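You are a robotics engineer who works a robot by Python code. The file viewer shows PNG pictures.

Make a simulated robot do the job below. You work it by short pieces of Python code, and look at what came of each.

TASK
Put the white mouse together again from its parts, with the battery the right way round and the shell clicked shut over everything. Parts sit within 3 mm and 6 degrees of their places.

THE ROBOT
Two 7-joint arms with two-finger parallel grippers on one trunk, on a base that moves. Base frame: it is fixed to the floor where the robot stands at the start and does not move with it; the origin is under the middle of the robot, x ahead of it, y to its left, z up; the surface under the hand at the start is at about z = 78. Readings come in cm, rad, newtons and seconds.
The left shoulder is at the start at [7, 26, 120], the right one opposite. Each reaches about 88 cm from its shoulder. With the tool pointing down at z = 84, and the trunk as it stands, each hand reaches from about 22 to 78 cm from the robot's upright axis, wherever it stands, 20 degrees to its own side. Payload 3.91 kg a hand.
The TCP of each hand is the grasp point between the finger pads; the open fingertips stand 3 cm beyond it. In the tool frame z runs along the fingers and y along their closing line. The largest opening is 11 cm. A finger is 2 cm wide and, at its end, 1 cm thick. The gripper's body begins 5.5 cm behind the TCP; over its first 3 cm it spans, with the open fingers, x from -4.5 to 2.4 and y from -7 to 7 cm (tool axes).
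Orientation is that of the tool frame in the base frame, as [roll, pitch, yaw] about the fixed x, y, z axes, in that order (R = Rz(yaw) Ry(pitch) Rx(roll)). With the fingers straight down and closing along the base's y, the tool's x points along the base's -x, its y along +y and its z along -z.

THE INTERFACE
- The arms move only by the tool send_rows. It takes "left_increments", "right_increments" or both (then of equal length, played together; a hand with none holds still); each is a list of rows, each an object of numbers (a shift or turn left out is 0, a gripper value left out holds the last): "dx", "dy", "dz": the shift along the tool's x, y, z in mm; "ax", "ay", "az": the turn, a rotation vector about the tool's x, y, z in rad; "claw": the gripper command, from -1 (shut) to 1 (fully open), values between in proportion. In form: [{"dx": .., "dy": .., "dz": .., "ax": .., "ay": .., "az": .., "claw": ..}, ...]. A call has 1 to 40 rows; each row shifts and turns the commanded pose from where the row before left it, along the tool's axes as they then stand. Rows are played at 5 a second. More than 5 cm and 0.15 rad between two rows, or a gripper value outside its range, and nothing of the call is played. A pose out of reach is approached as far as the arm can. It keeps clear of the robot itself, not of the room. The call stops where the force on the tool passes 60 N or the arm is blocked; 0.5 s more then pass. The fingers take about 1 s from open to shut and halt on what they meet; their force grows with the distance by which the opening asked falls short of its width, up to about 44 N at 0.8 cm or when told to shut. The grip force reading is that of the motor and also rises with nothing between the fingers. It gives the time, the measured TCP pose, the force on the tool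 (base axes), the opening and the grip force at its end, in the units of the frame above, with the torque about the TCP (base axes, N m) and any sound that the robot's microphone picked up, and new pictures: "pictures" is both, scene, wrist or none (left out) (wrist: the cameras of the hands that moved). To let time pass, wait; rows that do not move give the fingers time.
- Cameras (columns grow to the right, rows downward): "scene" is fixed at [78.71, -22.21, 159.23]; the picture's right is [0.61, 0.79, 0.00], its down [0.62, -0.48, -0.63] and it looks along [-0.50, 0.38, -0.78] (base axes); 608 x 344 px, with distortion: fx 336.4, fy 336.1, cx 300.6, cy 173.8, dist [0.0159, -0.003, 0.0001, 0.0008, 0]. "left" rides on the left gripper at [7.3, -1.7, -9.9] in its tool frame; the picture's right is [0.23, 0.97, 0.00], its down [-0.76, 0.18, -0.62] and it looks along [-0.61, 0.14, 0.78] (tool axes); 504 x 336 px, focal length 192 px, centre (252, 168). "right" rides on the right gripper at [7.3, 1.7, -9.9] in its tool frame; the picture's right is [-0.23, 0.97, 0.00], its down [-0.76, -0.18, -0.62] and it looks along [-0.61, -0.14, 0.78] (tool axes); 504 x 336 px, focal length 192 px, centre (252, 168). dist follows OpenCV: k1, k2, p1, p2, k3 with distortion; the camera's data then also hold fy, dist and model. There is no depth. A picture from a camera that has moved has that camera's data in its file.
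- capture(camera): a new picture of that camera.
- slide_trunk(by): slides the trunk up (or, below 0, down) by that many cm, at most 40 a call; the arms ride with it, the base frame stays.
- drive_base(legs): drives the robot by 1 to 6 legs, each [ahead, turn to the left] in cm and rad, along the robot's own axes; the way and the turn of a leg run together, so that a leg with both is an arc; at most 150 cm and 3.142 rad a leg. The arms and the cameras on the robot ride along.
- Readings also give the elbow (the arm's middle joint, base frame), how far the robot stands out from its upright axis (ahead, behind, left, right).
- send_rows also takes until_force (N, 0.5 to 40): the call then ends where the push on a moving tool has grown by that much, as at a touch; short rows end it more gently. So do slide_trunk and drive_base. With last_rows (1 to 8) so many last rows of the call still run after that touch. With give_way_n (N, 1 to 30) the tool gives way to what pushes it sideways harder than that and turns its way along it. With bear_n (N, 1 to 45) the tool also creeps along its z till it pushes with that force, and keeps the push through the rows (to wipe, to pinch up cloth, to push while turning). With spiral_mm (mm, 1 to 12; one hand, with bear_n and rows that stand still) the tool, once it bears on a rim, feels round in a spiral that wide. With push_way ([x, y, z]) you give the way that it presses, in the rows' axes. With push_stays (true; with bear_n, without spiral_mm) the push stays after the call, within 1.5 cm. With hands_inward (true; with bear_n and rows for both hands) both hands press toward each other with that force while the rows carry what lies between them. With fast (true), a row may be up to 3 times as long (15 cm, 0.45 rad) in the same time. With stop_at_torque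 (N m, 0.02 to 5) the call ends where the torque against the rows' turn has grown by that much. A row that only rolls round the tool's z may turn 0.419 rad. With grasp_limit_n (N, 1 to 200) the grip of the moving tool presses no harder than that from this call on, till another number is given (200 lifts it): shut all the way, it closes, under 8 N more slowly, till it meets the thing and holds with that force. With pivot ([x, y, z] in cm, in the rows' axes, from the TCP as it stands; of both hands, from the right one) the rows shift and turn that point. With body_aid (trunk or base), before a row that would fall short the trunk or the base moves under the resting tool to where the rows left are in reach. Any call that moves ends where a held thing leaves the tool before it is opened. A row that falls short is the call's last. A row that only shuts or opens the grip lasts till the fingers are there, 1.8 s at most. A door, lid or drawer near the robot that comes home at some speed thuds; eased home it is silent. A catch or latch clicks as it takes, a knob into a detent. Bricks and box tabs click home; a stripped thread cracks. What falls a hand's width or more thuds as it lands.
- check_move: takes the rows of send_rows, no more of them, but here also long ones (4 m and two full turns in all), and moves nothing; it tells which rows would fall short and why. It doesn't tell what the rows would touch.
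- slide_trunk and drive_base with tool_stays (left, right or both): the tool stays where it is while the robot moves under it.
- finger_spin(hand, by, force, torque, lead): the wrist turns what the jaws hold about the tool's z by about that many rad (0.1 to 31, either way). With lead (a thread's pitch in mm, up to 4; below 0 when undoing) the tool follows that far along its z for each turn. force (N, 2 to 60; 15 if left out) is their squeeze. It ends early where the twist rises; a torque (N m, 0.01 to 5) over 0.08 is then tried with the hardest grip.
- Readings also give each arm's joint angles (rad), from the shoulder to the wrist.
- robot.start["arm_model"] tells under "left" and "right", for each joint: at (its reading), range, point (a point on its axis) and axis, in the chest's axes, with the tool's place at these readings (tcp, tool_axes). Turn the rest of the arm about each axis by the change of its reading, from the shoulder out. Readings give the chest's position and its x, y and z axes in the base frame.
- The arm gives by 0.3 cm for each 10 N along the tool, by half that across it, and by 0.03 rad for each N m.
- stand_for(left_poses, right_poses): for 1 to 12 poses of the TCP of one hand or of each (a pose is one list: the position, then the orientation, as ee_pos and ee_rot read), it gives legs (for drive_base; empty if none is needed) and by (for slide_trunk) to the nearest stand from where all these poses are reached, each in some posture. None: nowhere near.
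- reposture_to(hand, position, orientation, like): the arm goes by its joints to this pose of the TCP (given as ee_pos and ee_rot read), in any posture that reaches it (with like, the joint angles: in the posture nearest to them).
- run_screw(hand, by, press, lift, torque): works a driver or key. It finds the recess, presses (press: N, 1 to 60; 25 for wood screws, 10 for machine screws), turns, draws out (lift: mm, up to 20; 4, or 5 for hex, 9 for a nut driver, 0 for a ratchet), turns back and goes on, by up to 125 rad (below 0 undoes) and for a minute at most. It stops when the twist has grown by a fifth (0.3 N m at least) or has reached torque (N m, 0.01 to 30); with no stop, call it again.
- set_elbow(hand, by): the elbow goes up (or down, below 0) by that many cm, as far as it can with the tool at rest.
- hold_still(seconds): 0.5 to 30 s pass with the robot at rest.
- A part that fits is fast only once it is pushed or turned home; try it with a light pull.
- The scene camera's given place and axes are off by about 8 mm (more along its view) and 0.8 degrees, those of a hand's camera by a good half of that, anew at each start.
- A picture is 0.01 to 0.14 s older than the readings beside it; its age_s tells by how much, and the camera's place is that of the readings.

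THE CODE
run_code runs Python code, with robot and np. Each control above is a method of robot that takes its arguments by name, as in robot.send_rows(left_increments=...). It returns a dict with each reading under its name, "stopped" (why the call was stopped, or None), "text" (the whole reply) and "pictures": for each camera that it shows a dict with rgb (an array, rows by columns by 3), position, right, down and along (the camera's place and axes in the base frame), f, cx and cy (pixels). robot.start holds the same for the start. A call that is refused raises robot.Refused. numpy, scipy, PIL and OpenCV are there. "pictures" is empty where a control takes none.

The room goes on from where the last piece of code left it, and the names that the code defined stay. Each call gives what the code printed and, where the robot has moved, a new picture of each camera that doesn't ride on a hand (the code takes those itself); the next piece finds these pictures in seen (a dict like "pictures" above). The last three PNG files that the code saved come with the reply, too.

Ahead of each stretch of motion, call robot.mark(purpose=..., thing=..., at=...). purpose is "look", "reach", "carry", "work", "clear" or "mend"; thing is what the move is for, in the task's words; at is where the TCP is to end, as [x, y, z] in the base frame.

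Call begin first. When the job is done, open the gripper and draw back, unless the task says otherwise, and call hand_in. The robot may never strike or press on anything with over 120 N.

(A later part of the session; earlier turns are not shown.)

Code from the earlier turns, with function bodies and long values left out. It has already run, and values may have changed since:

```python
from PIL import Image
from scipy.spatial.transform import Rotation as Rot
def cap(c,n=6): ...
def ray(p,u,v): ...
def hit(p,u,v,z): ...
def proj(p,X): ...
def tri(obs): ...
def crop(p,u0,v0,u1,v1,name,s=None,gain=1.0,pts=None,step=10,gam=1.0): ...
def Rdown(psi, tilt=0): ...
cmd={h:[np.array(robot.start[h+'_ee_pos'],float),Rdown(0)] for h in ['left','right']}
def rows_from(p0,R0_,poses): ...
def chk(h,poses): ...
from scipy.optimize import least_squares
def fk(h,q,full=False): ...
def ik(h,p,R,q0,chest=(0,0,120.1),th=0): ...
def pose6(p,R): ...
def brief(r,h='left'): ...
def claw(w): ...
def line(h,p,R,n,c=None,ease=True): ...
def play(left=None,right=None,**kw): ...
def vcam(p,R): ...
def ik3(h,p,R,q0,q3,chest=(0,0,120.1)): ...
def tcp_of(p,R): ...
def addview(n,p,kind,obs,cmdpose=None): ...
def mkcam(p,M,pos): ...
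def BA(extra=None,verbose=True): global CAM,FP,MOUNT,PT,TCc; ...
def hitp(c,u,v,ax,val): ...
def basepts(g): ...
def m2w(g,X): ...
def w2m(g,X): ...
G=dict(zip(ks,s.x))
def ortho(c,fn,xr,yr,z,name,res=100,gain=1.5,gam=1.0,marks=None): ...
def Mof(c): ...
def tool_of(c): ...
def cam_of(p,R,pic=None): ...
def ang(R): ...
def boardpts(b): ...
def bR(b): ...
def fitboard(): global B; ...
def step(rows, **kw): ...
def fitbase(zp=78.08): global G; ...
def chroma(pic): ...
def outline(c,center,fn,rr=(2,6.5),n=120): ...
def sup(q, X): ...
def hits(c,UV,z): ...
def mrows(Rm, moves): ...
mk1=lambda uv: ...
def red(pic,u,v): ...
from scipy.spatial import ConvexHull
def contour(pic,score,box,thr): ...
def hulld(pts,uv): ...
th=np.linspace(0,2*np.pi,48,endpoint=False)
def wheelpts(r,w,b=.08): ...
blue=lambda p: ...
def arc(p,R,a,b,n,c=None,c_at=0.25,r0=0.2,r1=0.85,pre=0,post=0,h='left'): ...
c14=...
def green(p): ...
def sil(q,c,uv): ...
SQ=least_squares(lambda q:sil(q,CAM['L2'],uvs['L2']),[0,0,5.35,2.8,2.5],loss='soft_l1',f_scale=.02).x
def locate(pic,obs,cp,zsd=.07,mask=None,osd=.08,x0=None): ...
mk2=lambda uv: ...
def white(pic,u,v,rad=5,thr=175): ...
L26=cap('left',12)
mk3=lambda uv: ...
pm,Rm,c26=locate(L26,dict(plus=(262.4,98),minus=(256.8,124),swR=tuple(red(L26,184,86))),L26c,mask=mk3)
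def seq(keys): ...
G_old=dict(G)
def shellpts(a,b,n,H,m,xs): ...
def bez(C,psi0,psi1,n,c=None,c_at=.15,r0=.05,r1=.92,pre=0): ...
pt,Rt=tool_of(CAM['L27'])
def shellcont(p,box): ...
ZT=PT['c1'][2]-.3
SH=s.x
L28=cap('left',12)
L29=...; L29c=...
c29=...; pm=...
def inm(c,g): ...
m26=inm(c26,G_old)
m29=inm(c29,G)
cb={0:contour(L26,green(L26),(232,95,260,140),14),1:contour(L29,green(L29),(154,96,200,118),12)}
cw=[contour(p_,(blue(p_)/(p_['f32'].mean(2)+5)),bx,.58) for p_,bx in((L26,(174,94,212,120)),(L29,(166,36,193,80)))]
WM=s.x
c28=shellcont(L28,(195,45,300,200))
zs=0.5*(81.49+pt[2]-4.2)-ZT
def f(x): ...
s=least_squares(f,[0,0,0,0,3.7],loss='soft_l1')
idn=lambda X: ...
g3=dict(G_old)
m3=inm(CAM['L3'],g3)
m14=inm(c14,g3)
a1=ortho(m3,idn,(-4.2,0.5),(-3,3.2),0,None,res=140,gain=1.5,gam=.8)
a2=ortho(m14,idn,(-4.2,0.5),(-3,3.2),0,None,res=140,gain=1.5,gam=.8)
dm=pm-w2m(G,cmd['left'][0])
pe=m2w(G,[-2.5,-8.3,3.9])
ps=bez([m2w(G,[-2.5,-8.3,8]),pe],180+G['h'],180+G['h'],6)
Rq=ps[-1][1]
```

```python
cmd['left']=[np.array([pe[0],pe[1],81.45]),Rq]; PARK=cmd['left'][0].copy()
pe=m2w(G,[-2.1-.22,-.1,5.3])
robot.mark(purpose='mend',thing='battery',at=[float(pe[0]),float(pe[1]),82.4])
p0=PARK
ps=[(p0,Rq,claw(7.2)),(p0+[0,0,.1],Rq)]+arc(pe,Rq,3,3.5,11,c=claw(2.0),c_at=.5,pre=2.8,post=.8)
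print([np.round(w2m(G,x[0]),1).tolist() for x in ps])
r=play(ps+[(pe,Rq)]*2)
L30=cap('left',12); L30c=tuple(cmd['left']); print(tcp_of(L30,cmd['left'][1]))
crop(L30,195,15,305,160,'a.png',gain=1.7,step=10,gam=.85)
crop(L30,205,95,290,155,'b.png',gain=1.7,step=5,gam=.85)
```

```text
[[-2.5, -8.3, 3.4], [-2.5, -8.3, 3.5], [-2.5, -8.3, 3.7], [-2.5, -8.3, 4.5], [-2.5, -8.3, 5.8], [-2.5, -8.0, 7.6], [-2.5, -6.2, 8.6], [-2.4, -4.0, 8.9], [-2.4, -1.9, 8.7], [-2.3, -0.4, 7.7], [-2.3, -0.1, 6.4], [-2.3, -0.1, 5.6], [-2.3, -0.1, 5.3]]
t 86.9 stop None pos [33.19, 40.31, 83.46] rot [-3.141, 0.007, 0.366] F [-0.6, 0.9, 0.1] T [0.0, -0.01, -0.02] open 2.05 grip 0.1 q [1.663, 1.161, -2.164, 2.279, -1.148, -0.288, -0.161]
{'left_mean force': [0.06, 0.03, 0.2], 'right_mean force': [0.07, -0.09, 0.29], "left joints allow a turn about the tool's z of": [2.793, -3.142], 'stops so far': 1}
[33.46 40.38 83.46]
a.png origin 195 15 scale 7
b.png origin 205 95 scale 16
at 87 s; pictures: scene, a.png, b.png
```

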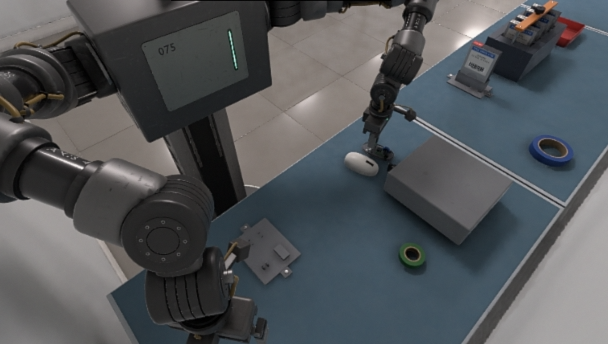

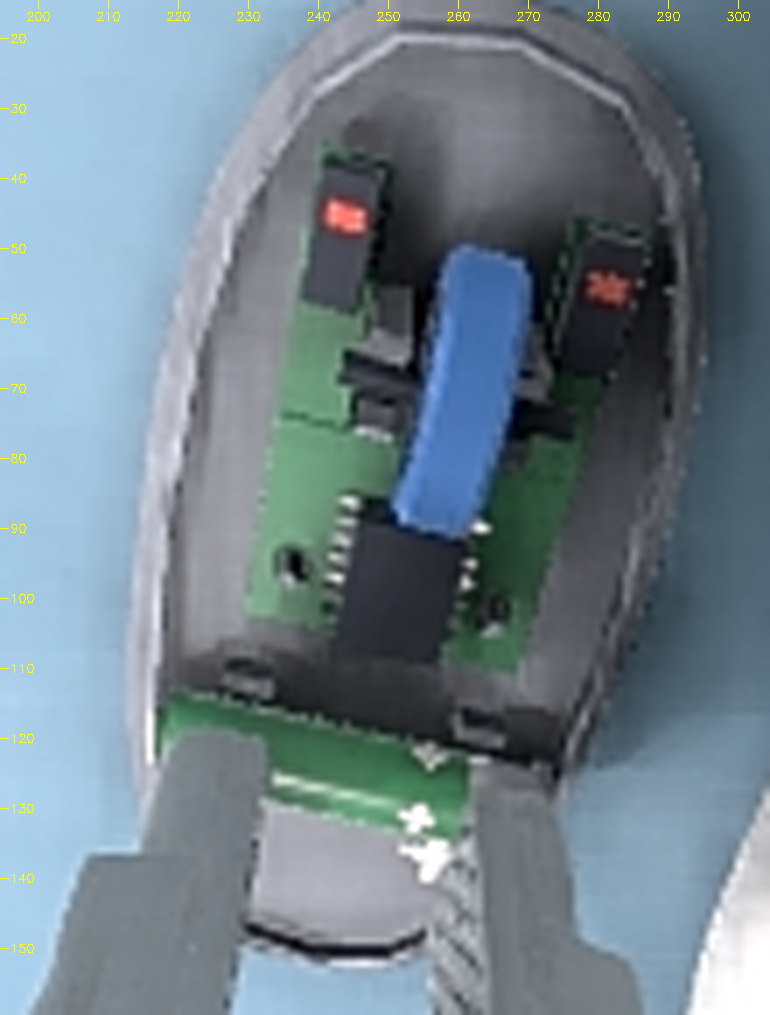

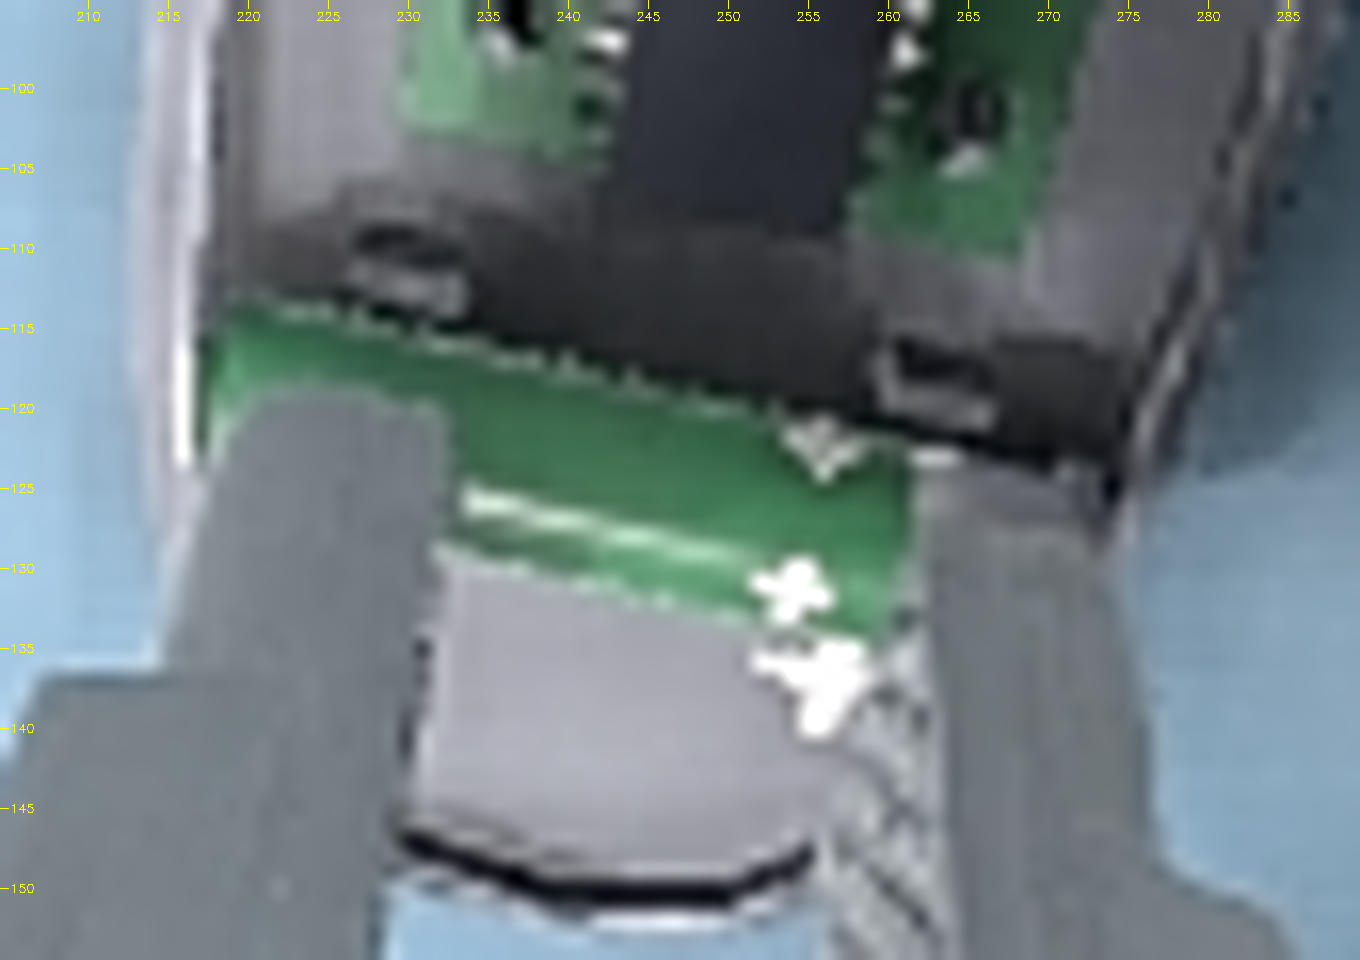

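```python
G['z']=78.0
mk4=lambda uv:(uv[:,1]<105)|((uv[:,1]>145)&(uv[:,0]>233)&(uv[:,0]<252))
pm,Rm,c30=locate(L30,dict(swL=tuple(red(L30,244,45)),swR=tuple(red(L30,281,56)),plus=(256.2,137)),L30c,mask=mk4,zsd=.15)
print('mark',tri([(inm(c30,G),254,131.5),(m26,248.5,106.3)]))
r=step(mrows(Rm,[((-2.1-pm[0]),-pm[1],-.3)]+[(0,0,-.15)]*6+[(0,0,0)]),until_force=3)
L31=cap('left',12); L31c=tuple(cmd['left'])
crop(L31,205,95,290,160,'a.png',gain=1.7,step=5,gam=.85)
robot.mark(purpose='work',thing='battery',at=[float(cmd['left'][0][0]),float(cmd['left'][0][1]),82.4])
r=step([dict(dz=1.2)]*5+[dict(dz=0)]*3)
print(r['text'][-500:])
L32=cap('left',12); L32c=tuple(cmd['left'])
crop(L32,205,95,290,160,'b.png',gain=1.7,step=5,gam=.85)
```

```text
outline res [-0.   -0.01 -0.02 -0.02 -0.01  0.    0.   -0.    0.02  0.01 -0.24 -0.19 -0.25 -0.26  0.    0.01 -0.01  0.01 -0.02  0.02 -0.01 -0.   -0.   -0.01]
pts only [-2.11 -0.09  5.33] -179.6 | all [-2.1  -0.09  5.38] [-179.58   -0.25   -0.07] corr [ 0.1   0.07 -0.04] [ 0.12 -0.15 10.11] n 70 res [ 0.1 -0.1 -0.2  0.3  0.2 -0.2]
mark (array([-2.2 , -0.81,  1.4 ]), [array([ 0.1, -0.1]), array([0.1, 0.1])])
t 88.7 stop stopped in row 6 (left hand): the force on the tool changed by as much as was asked; the commanded pose now lies on the row's line, as far along as the tool got pos [33.25, 40.62, 82.77] rot [-3.141, 0.007, 0.366] F [0.3, 0.1, 0.8] T [-0.04, -0.02, -0.06] open 2.05 grip 0.0 q [1.637, 1.161, -2.166, 2.26, -1.127, -0.302, -0.185]
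{"left joints allow a turn about the tool's z of": [2.793, -3.142], 'stops so far': 1, 'stopped in row 6 (left hand)': "the force on the tool changed by as much as was asked; the commanded pose now lies on the row's line, as far along as the tool got"}
a.png origin 205 95 scale 16
t 90.4 stop None pos [33.39, 40.48, 82.26] rot [-3.139, 0.002, 0.364] F [-1.4, 1.6, 7.5] T [0.0, 0.01, 0.0] open 2.05 grip 0.0 q [1.625, 1.157, -2.166, 2.253, -1.119, -0.314, -0.188]
{'left_mean force': [-0.98, 1.39, 8.09], 'right_mean force': [-0.22, -0.09, 0.1], "left joints allow a turn about the tool's z of": [2.793, -3.142], 'heard': 'snap', 'stops so far': 1}
.01, 0.0]
right_opening: 11.01
right_grip_force: 0.0
right_joint angles: [2.128, 0.323, -2.344, 1.473, -1.045, 0.579, -2.779]
right_elbow: [39.34, -36.19, 137.45]
left joints allow a turn about the tool's z of: [2.793, -3.142]
trunk travel left (down, up): [-71.1, 22.9]
robot x, y, heading: [0.22, -0.13, -0.0]
stands out: [65.9, 28.4, 67.3, 44.1]
chest position: [-0.01, -0.02, 120.12]
chest axes: [[1.0, 0.0001, 0.0004], [-0.0001, 1.0, 0.0003], [-0.0004, -0.0003, 1.0]]
heard: snap
stops so far: 1
b.png origin 205 95 scale 16
at 90 s; pictures: scene, a.png, b.png
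```

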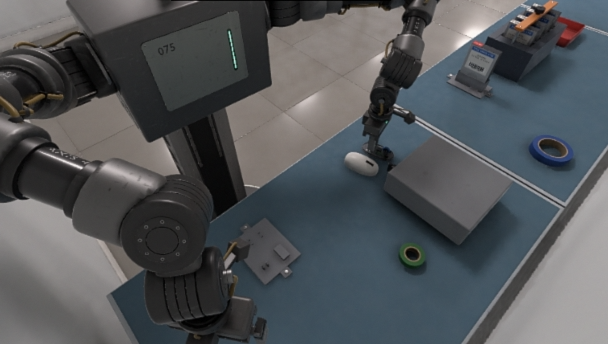

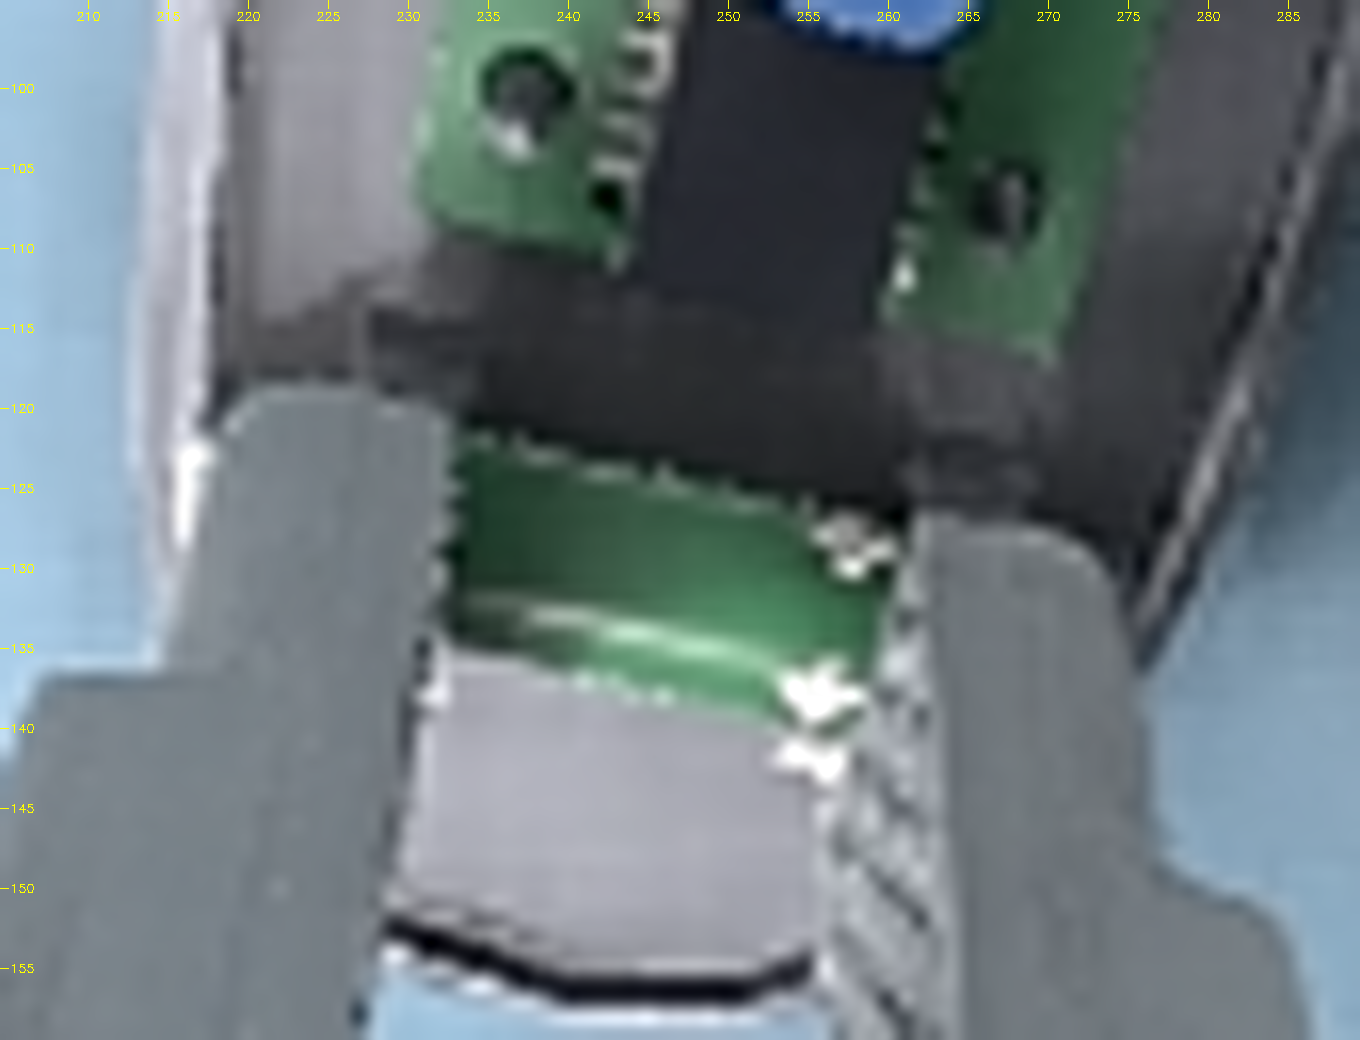

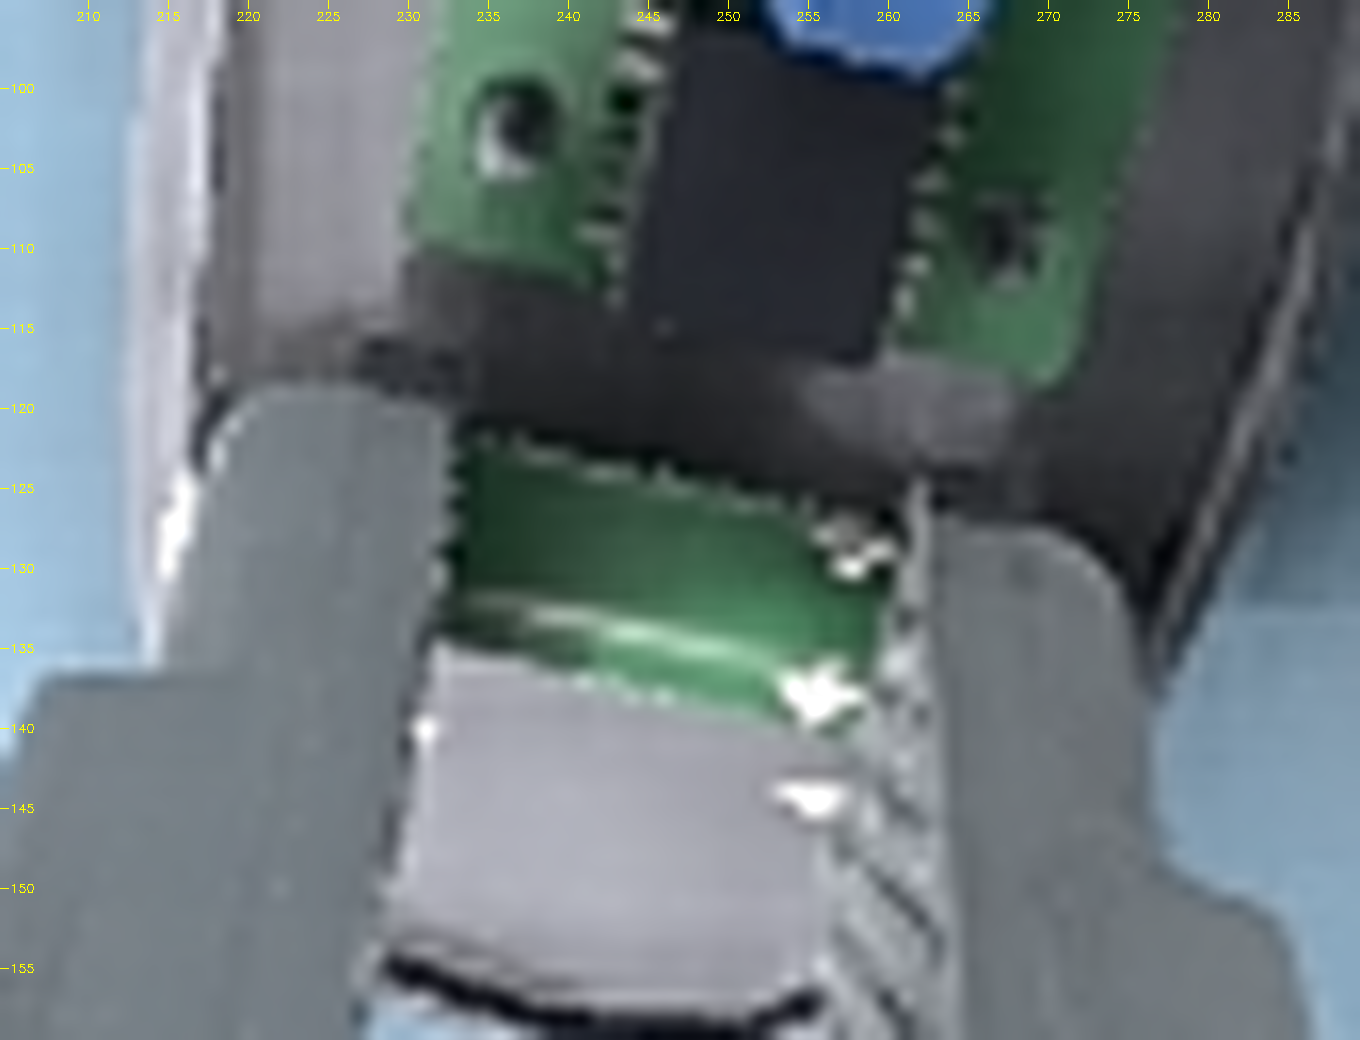

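```python
p_=m2w(G,[-2.32,-0.01,0]); p_[2]=82.13; cmd['left']=[p_,Rq]
robot.mark(purpose='reach',thing='white shell',at=[float(x) for x in PARK])
pg=PARK+[0,0,.05]
ps=arc(pg,Rq,3.5,3,13,c=claw(7.4),c_at=.2,pre=1.5,post=2.8)
print([np.round(w2m(G,x[0]),1).tolist() for x in ps])
r=play(ps[:7])
L33=cap('left',12); L33c=tuple(cmd['left'])
crop(L33,150,0,350,170,'a.png',gain=1.3,step=10,gam=.9)
REST=ps[7:]
```

```text
[[-2.3, -0.0, 4.4], [-2.3, -0.0, 5.0], [-2.3, -0.0, 6.0], [-2.3, -0.3, 7.3], [-2.4, -1.7, 8.3], [-2.4, -3.6, 8.7], [-2.4, -5.6, 8.7], [-2.5, -7.5, 8.2], [-2.5, -8.3, 6.8], [-2.5, -8.3, 5.4], [-2.5, -8.3, 4.3], [-2.5, -8.3, 3.7], [-2.5, -8.3, 3.5]]
t 92.4 stop None pos [35.1, 35.13, 86.6] rot [-3.139, 0.003, 0.364] F [-0.2, -0.6, -0.6] T [0.0, 0.03, -0.02] open 7.39 grip 0.1 q [1.7, 0.995, -2.087, 2.353, -1.227, -0.227, 0.093]
{"left joints allow a turn about the tool's z of": [2.967, -2.793], 'stops so far': 1}
a.png origin 150 0 scale 6
at 92 s; pictures: scene, a.png
```

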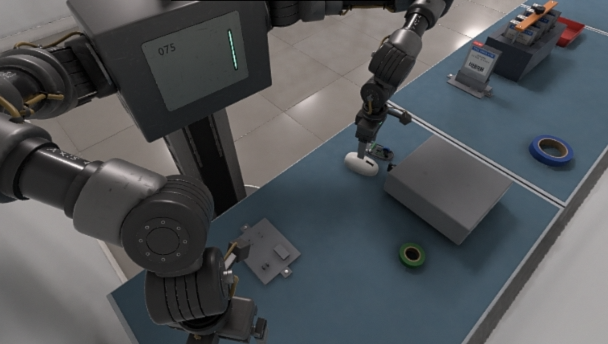

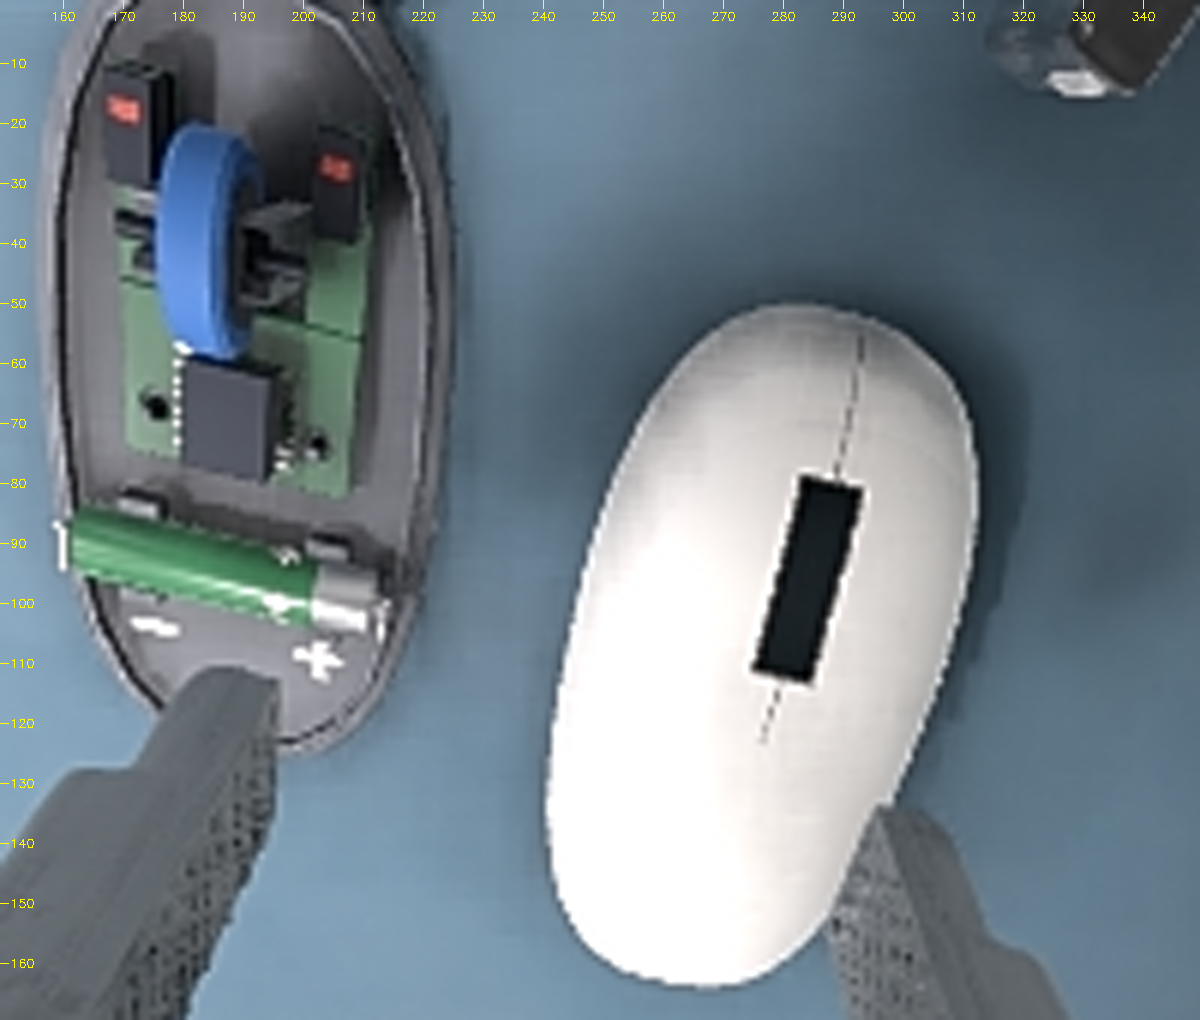

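```python
pm,Rm,c33=locate(L33,dict(swL=tuple(red(L33,170,17)),swR=tuple(red(L33,205,27)),plus=(202.5,109.3),minus=(175.2,103.8),pinL=(175.6,67.4)),L33c,mask=lambda uv:(uv[:,1]>6)&((uv[:,1]<112)|(uv[:,0]>200)),zsd=.12)
m33=inm(c33,G)
for uv in [(170,85.3),(169,96),(192,90.3),(191,100.5)]: print(hit(m33,*uv,0))
print('mark z if x=-2.2',hitp(m33,195.7,100,0,-2.2))
s1=hit(m33,288.3,79.7,2.33-.25); s2=hit(m33,279.7,112.5,2.96-.25); print('slot',s1,s2,'true-cmd',pm-w2m(G,cmd['left'][0]))
```

```text
outline res [-0.03 -0.05 -0.05 -0.02 -0.03 -0.03  0.02 -0.03  0.02  0.06  0.02  0.02  0.01 -0.02 -0.02 -0.03  0.01  0.01 -0.02 -0.04 -0.04  0.02 -0.03]
pts only [-2.21 -5.54  8.44] -180.09 | all [-2.21 -5.53  8.45] [179.86  -0.11  -0.11] corr [ 0.09  0.16 -0.13] [ 0.27 -0.74 -0.94] n 68 res [ 0.1  0.5 -0.   0.5  0.6  0.3  0.4 -0.  -0.6 -1.1]
[-1.75  1.79  0.  ]
[-2.78  1.92  0.  ]
[-1.76 -0.2   0.  ]
[-2.75 -0.13  0.  ]
mark z if x=-2.2 [-2.2  -0.78  0.98]
slot [ 1.55 -8.17  2.08] [-0.98 -8.19  2.71] true-cmd [ 0.23  0.08 -0.21]
at 92 s; pictures: none, as the robot has not moved
```

```python
r=play(REST+[(pg,Rq,-1),(pg,Rq),(pg,Rq)],grasp_limit_n=42)
L34=cap('left',12); L34c=tuple(cmd['left']); print(tcp_of(L34,cmd['left'][1]))
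crop(L34,180,45,320,200,'a.png',gain=1.,step=10)
crop(L34,60,0,320,200,'b.png',gain=1.2,step=10)
```

```text
t 95.3 stop None pos [36.29, 32.7, 81.43] rot [-3.137, 0.003, 0.364] F [-0.1, -0.1, 0.3] T [0.01, -0.01, -0.03] open 5.7 grip 43.4 q [1.564, 0.881, -2.121, 2.239, -1.122, -0.332, 0.077]
{'left_mean force': [-0.14, -0.07, 0.57], 'right_mean force': [-0.27, 0.0, -0.06], "left joints allow a turn about the tool's z of": [2.967, -2.793], 'stops so far': 1}
[36.24 32.6  81.52]
a.png origin 180 45 scale 7
b.png origin 60 0 scale 5
at 95 s; pictures: scene, a.png, b.png
```

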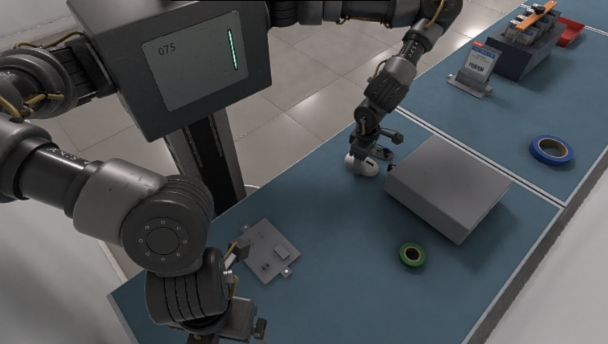

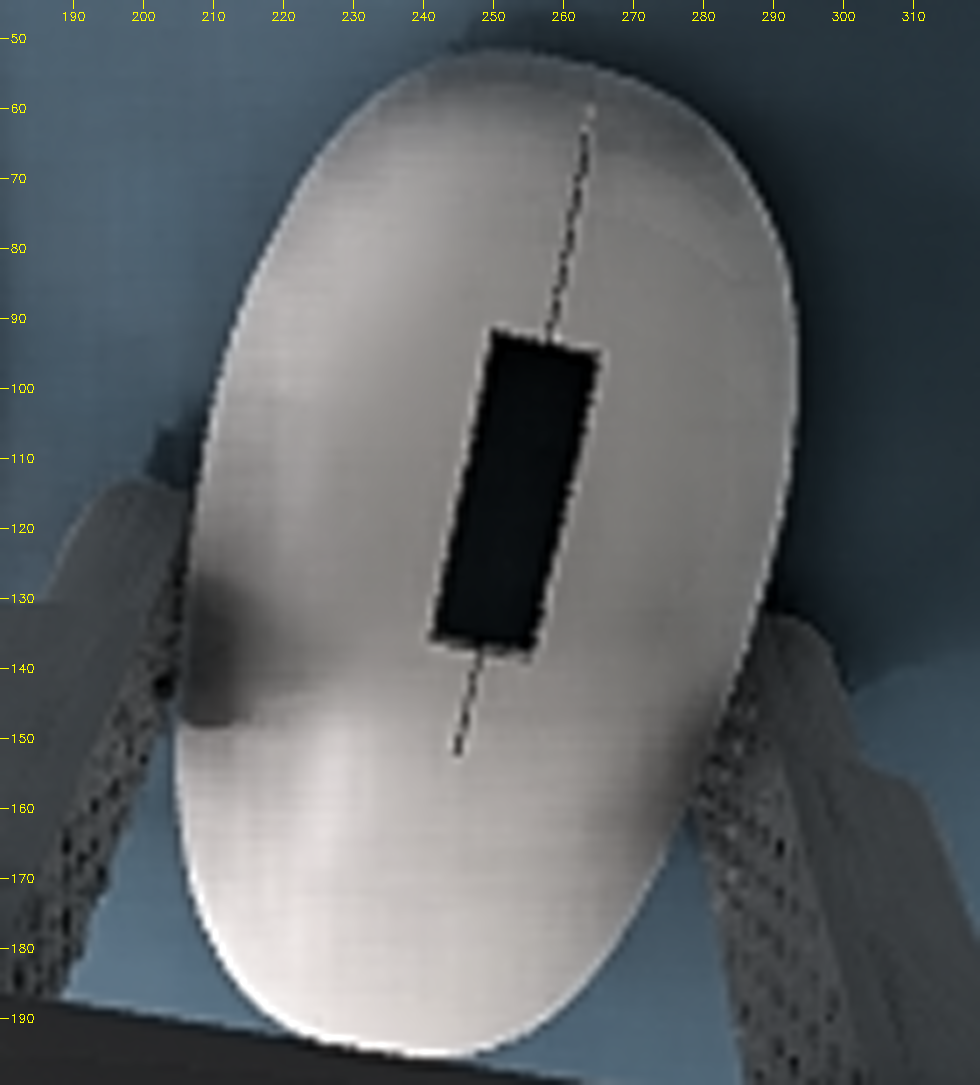

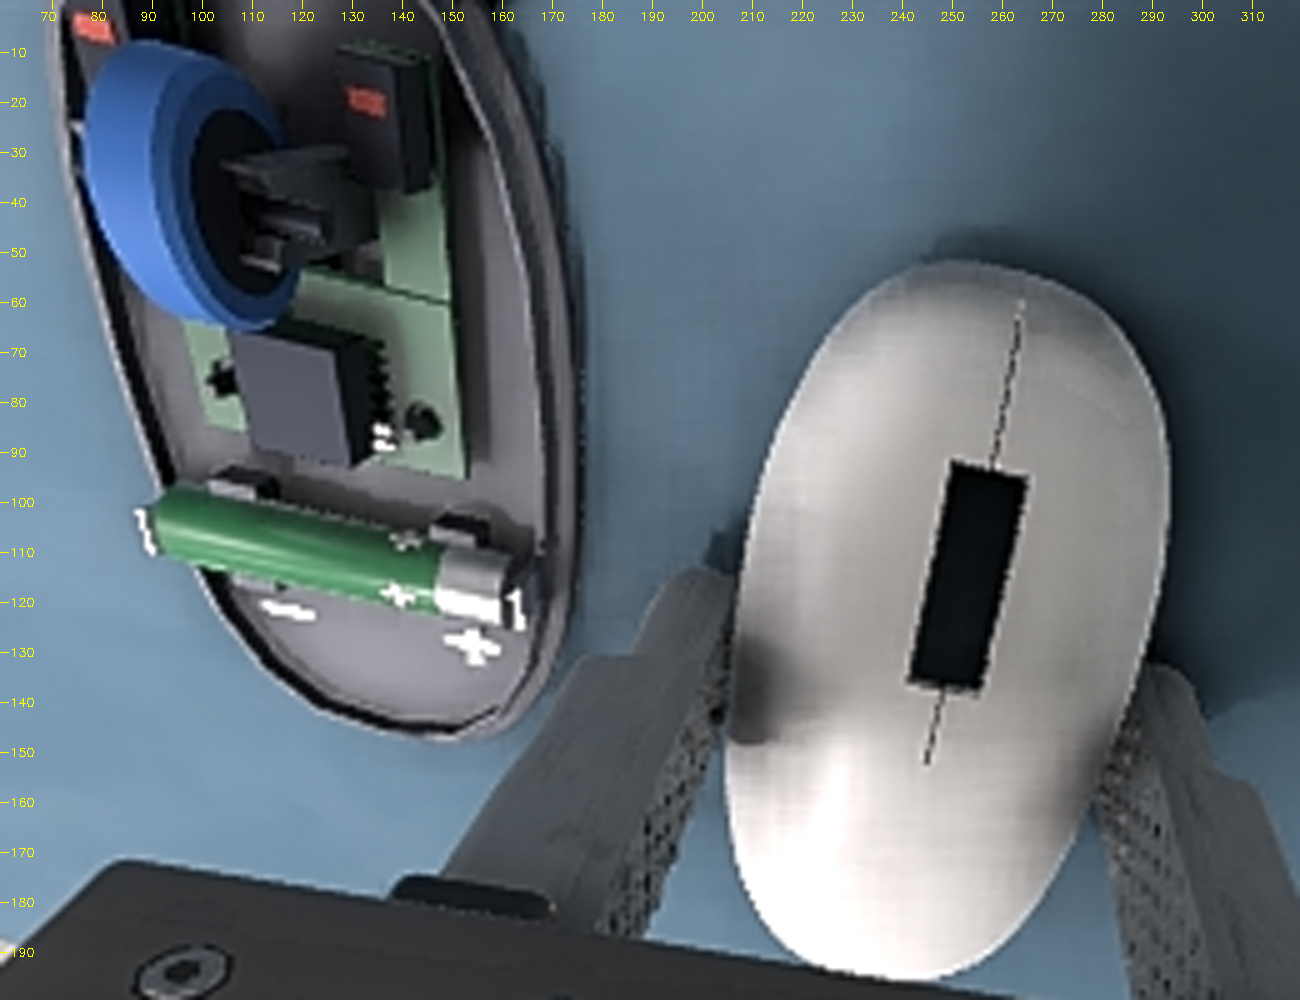

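```python
pe=m2w(G,[-.26,-.02,5.05]); Re=Rdown(180+G['h']-.3)
robot.mark(purpose='carry',thing='white shell',at=[float(x) for x in m2w(G,[-.05,0,3.7])])
ps=arc(pe,Re,2.6,2.2,14,pre=3.0,post=2.0)
print([np.round(w2m(G,x[0]),1).tolist() for x in ps])
r=play(ps+[(pe,Re)]*2)
L35=cap('left',16); L35c=tuple(cmd['left']); print(w2m(G,tcp_of(L35,cmd['left'][1])))
crop(L35,195,35,310,150,'a.png',gain=1.1,step=5,gam=.7)
crop(L35,210,38,300,90,'b.png',gain=2.,step=5,gam=.8)
```

```text
[[-2.5, -8.3, 3.7], [-2.5, -8.3, 4.2], [-2.5, -8.3, 5.1], [-2.5, -8.3, 6.3], [-2.4, -8.0, 7.8], [-2.0, -6.5, 8.5], [-1.5, -4.8, 8.8], [-1.1, -3.0, 8.8], [-0.6, -1.4, 8.6], [-0.3, -0.1, 7.8], [-0.3, -0.0, 6.6], [-0.3, -0.0, 5.8], [-0.3, -0.0, 5.2], [-0.3, -0.0, 5.0]]
t 98.6 stop None pos [35.25, 41.02, 83.04] rot [-3.138, 0.006, 0.363] F [1.0, -0.1, -0.8] T [0.01, -0.02, -0.01] open 5.7 grip 44.1 q [1.642, 1.15, -2.14, 2.199, -1.138, -0.26, -0.223]
{'left_mean force': [0.06, -0.05, -0.5], 'right_mean force': [0.1, 0.39, -0.01], "left joints allow a turn about the tool's z of": [2.793, -3.142], 'stops so far': 1}
[-0.08 -0.15  4.75]
a.png origin 195 35 scale 9
b.png origin 210 38 scale 15
at 99 s; pictures: scene, a.png, b.png
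```

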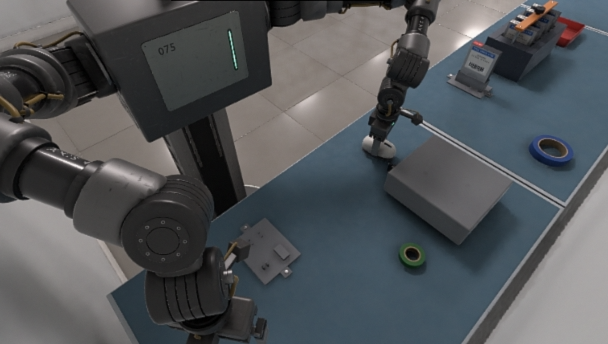

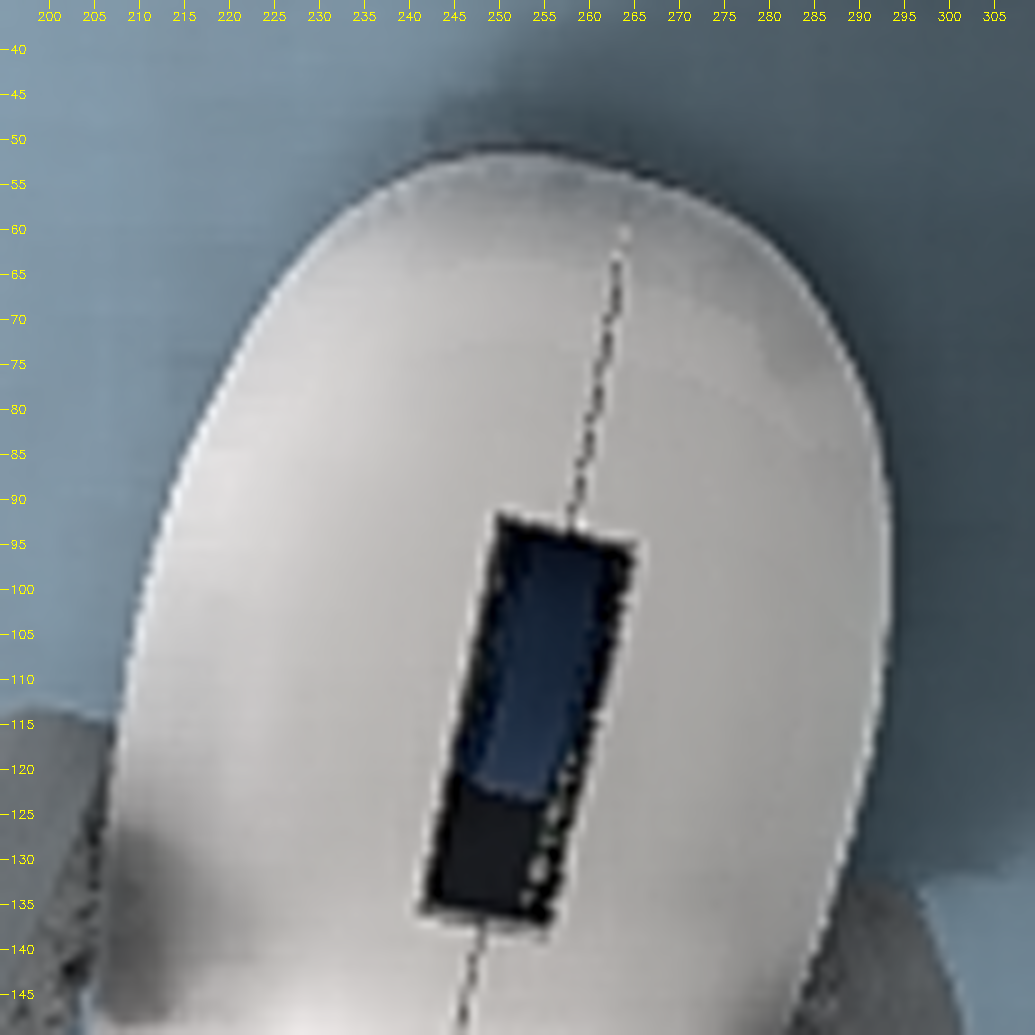

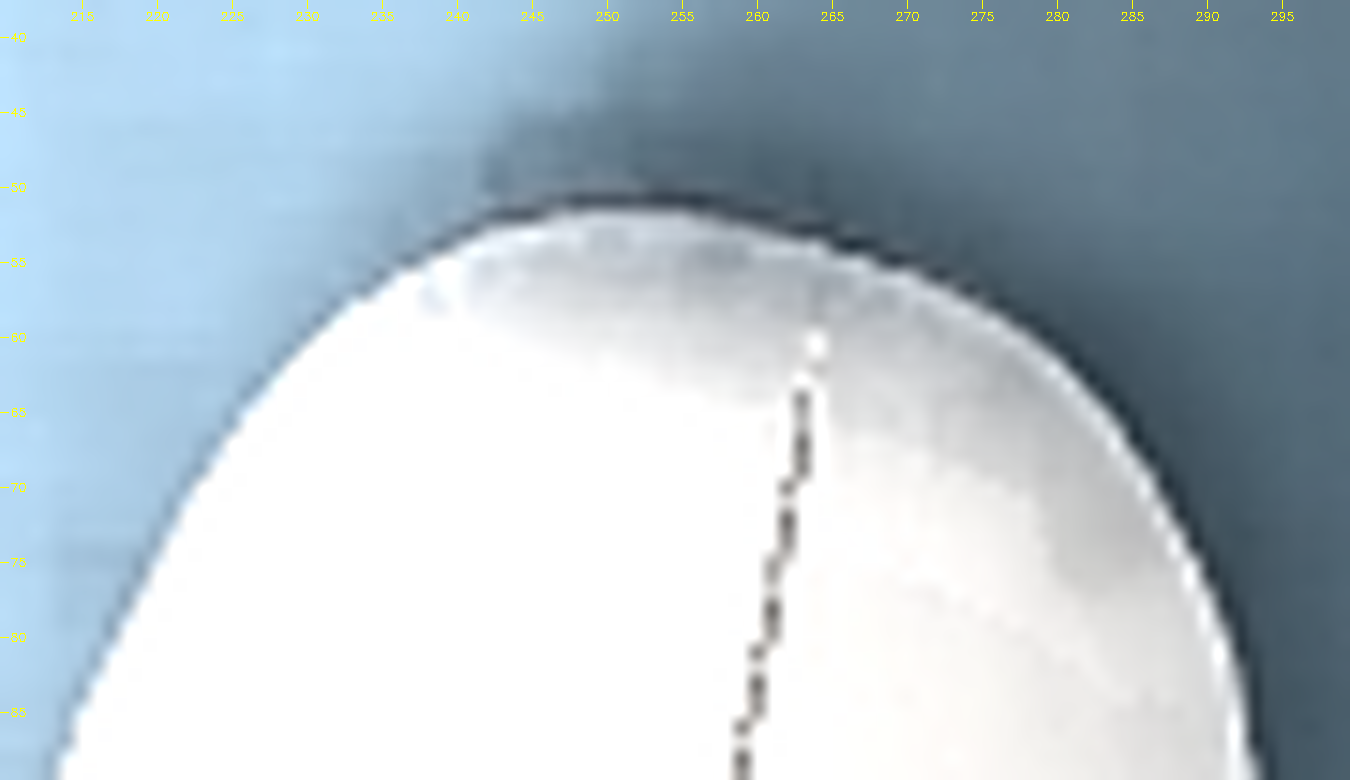

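```python
Rm=Rot.from_euler('ZYX',[179.8,-.25,-.15],degrees=True)*Rdown(0)
cm=cam_of([-.03,.03,4.9],Rm,L35); X=proj(cm,wheelpts(1.13,.34)+WM); hp=X[ConvexHull(X).vertices]
crop(L35,235,85,272,142,'a.png',gain=3,step=5,gam=.7,pts=hp)
cw_=contour(L35,blue(L35),(240,90,268,130),14); cw_=cw_[cw_[:,1]>100]
s=least_squares(lambda x:hulld(proj(cam_of([x[0],x[1],4.9],Rm,L35),wheelpts(1.13,.34)+WM),cw_),[0,0],loss='cauchy',f_scale=.4); print('tcp',s.x,np.median(abs(s.fun)))
print('shell centre',np.r_[s.x,4.9]+Rm.apply([-.04,.03,3.61]))
print('base front edge v',proj(cm,shellpts(SQ[2],SQ[3],SQ[4],3,3,0)[:64]+[SQ[0],0,-.25])[:,1].min())
```

```text
a.png origin 235 85 scale 19
tcp [0.1  0.12] 0.45140131191884336
shell centre [0.04 0.1  1.29]
base front edge v 50.648285846292964
at 99 s; pictures: a.png
```

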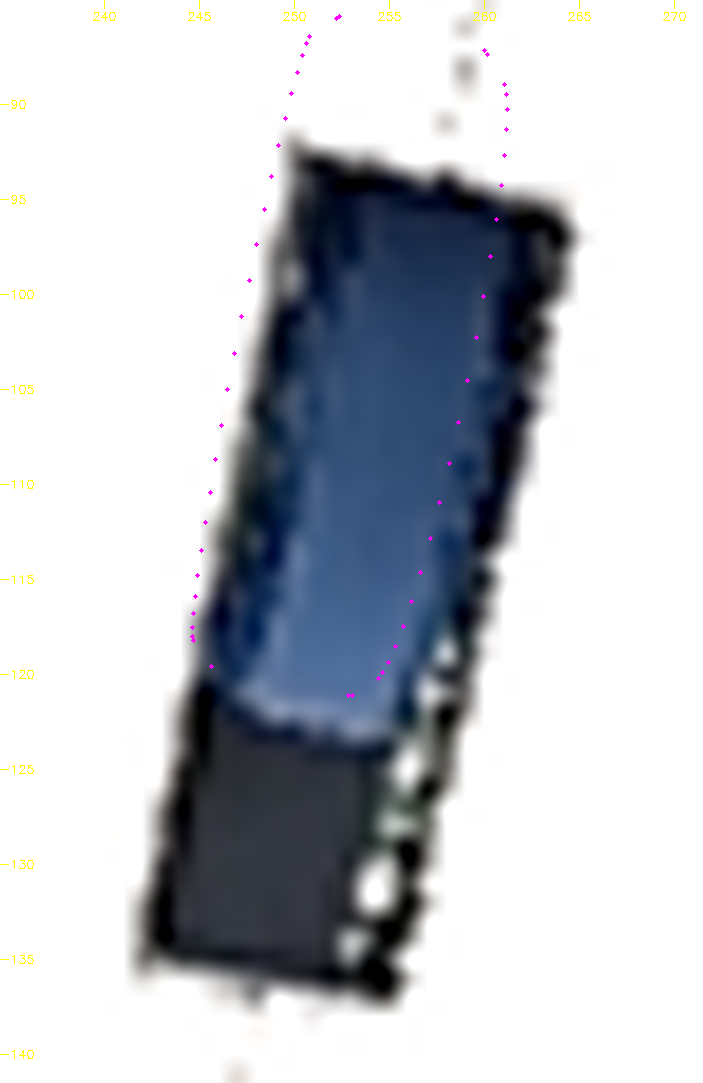

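```python
m30=inm(c30,G)
cw30=contour(L30,(blue(L30)/(L30['f32'].mean(2)+5)),(246,45,276,95),.58)
s=least_squares(lambda x:hulld(proj(m30,wheelpts(x[2],x[3])+[x[0],x[1],WM[2]]),cw30),[2.4,0,1.13,.34],loss='cauchy',f_scale=.4); print(s.x); w30=s.x
X=proj(m30,wheelpts(1.13,.34)+WM); crop(L30,240,45,277,112,'a.png',gain=2,step=5,gam=.7,pts=X[ConvexHull(X).vertices])
cw_=contour(L35,(blue(L35)/(L35['f32'].mean(2)+5)),(240,90,268,130),.5); cw_=cw_[(cw_[:,1]>100)&((cw_[:,0]>254)|(cw_[:,1]>121))]
for z in (4.8,4.9,5.0):
    s=least_squares(lambda x:hulld(proj(cam_of([x[0],x[1],z],Rm,L35),wheelpts(w30[2],w30[3])+[w30[0],w30[1],WM[2]]),cw_),[0,0],loss='cauchy',f_scale=.4); print(z,'tcp',s.x,np.median(abs(s.fun)),'shell',np.r_[s.x,z]+Rm.apply([-.04,.03,3.61]))
```

```text
[ 2.31 -0.14  1.21  0.37]
a.png origin 240 45 scale 16
4.8 tcp [-0.12 -0.05] 0.4294042989517095 shell [-0.17 -0.07  1.19]
4.9 tcp [-0.07 -0.03] 0.4216056410627971 shell [-0.13 -0.05  1.29]
5.0 tcp [-0.02 -0.02] 0.4138954015186016 shell [-0.08 -0.04  1.39]
at 99 s; pictures: a.png
```

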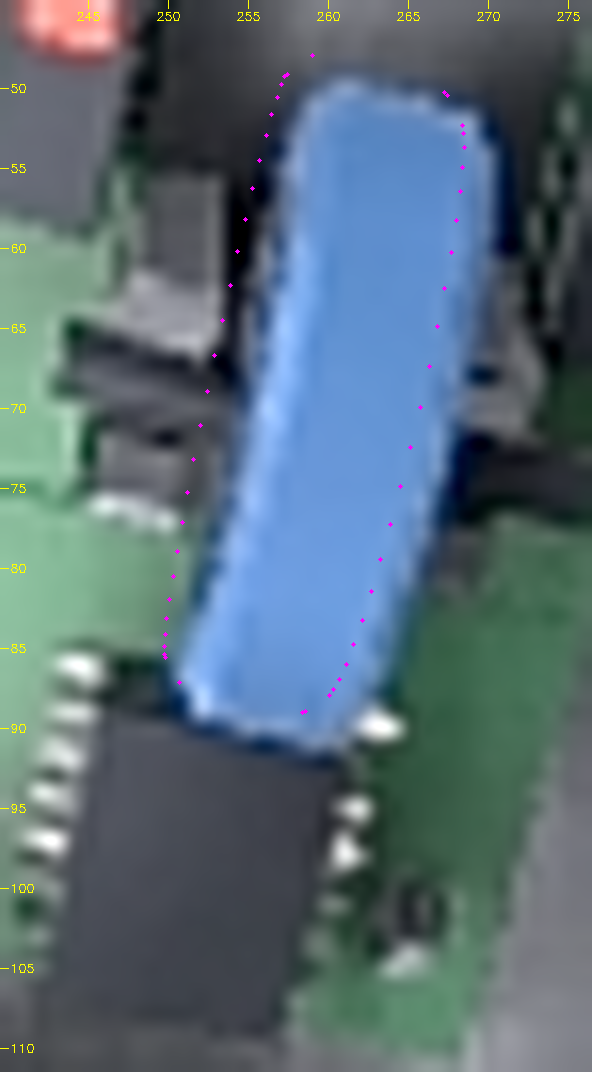

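```python
r=step(mrows(Rm,[(.02,.02,-.25),(0,0,-.25)]+[(0,0,-.15)]*8+[(0,0,0)]),until_force=4)
L36=cap('left',16); L36c=tuple(cmd['left']); print(w2m(G,tcp_of(L36,cmd['left'][1])),w2m(G,r['left_ee_pos']))
crop(L36,195,35,310,150,'a.png',gain=1.1,step=5,gam=.7)
```

```text
t 100.5 stop stopped in row 7 (left hand): the force on the tool changed by as much as was asked; the commanded pose now lies on the row's line, as far along as the tool got pos [35.23, 41.18, 81.96] rot [-3.138, 0.004, 0.363] F [0.2, 0.0, -0.7] T [-0.01, -0.01, 0.03] open 5.7 grip 44.1 q [1.616, 1.143, -2.142, 2.178, -1.117, -0.274, -0.241]
{"left joints allow a turn about the tool's z of": [2.618, -3.142], 'stops so far': 1, 'stopped in row 7 (left hand)': "the force on the tool changed by as much as was asked; the commanded pose now lies on the row's line, as far along as the tool got"}
[-0.1  -0.11  4.13] [-0.2  -0.03  3.96]
a.png origin 195 35 scale 9
at 100 s; pictures: scene, a.png
```

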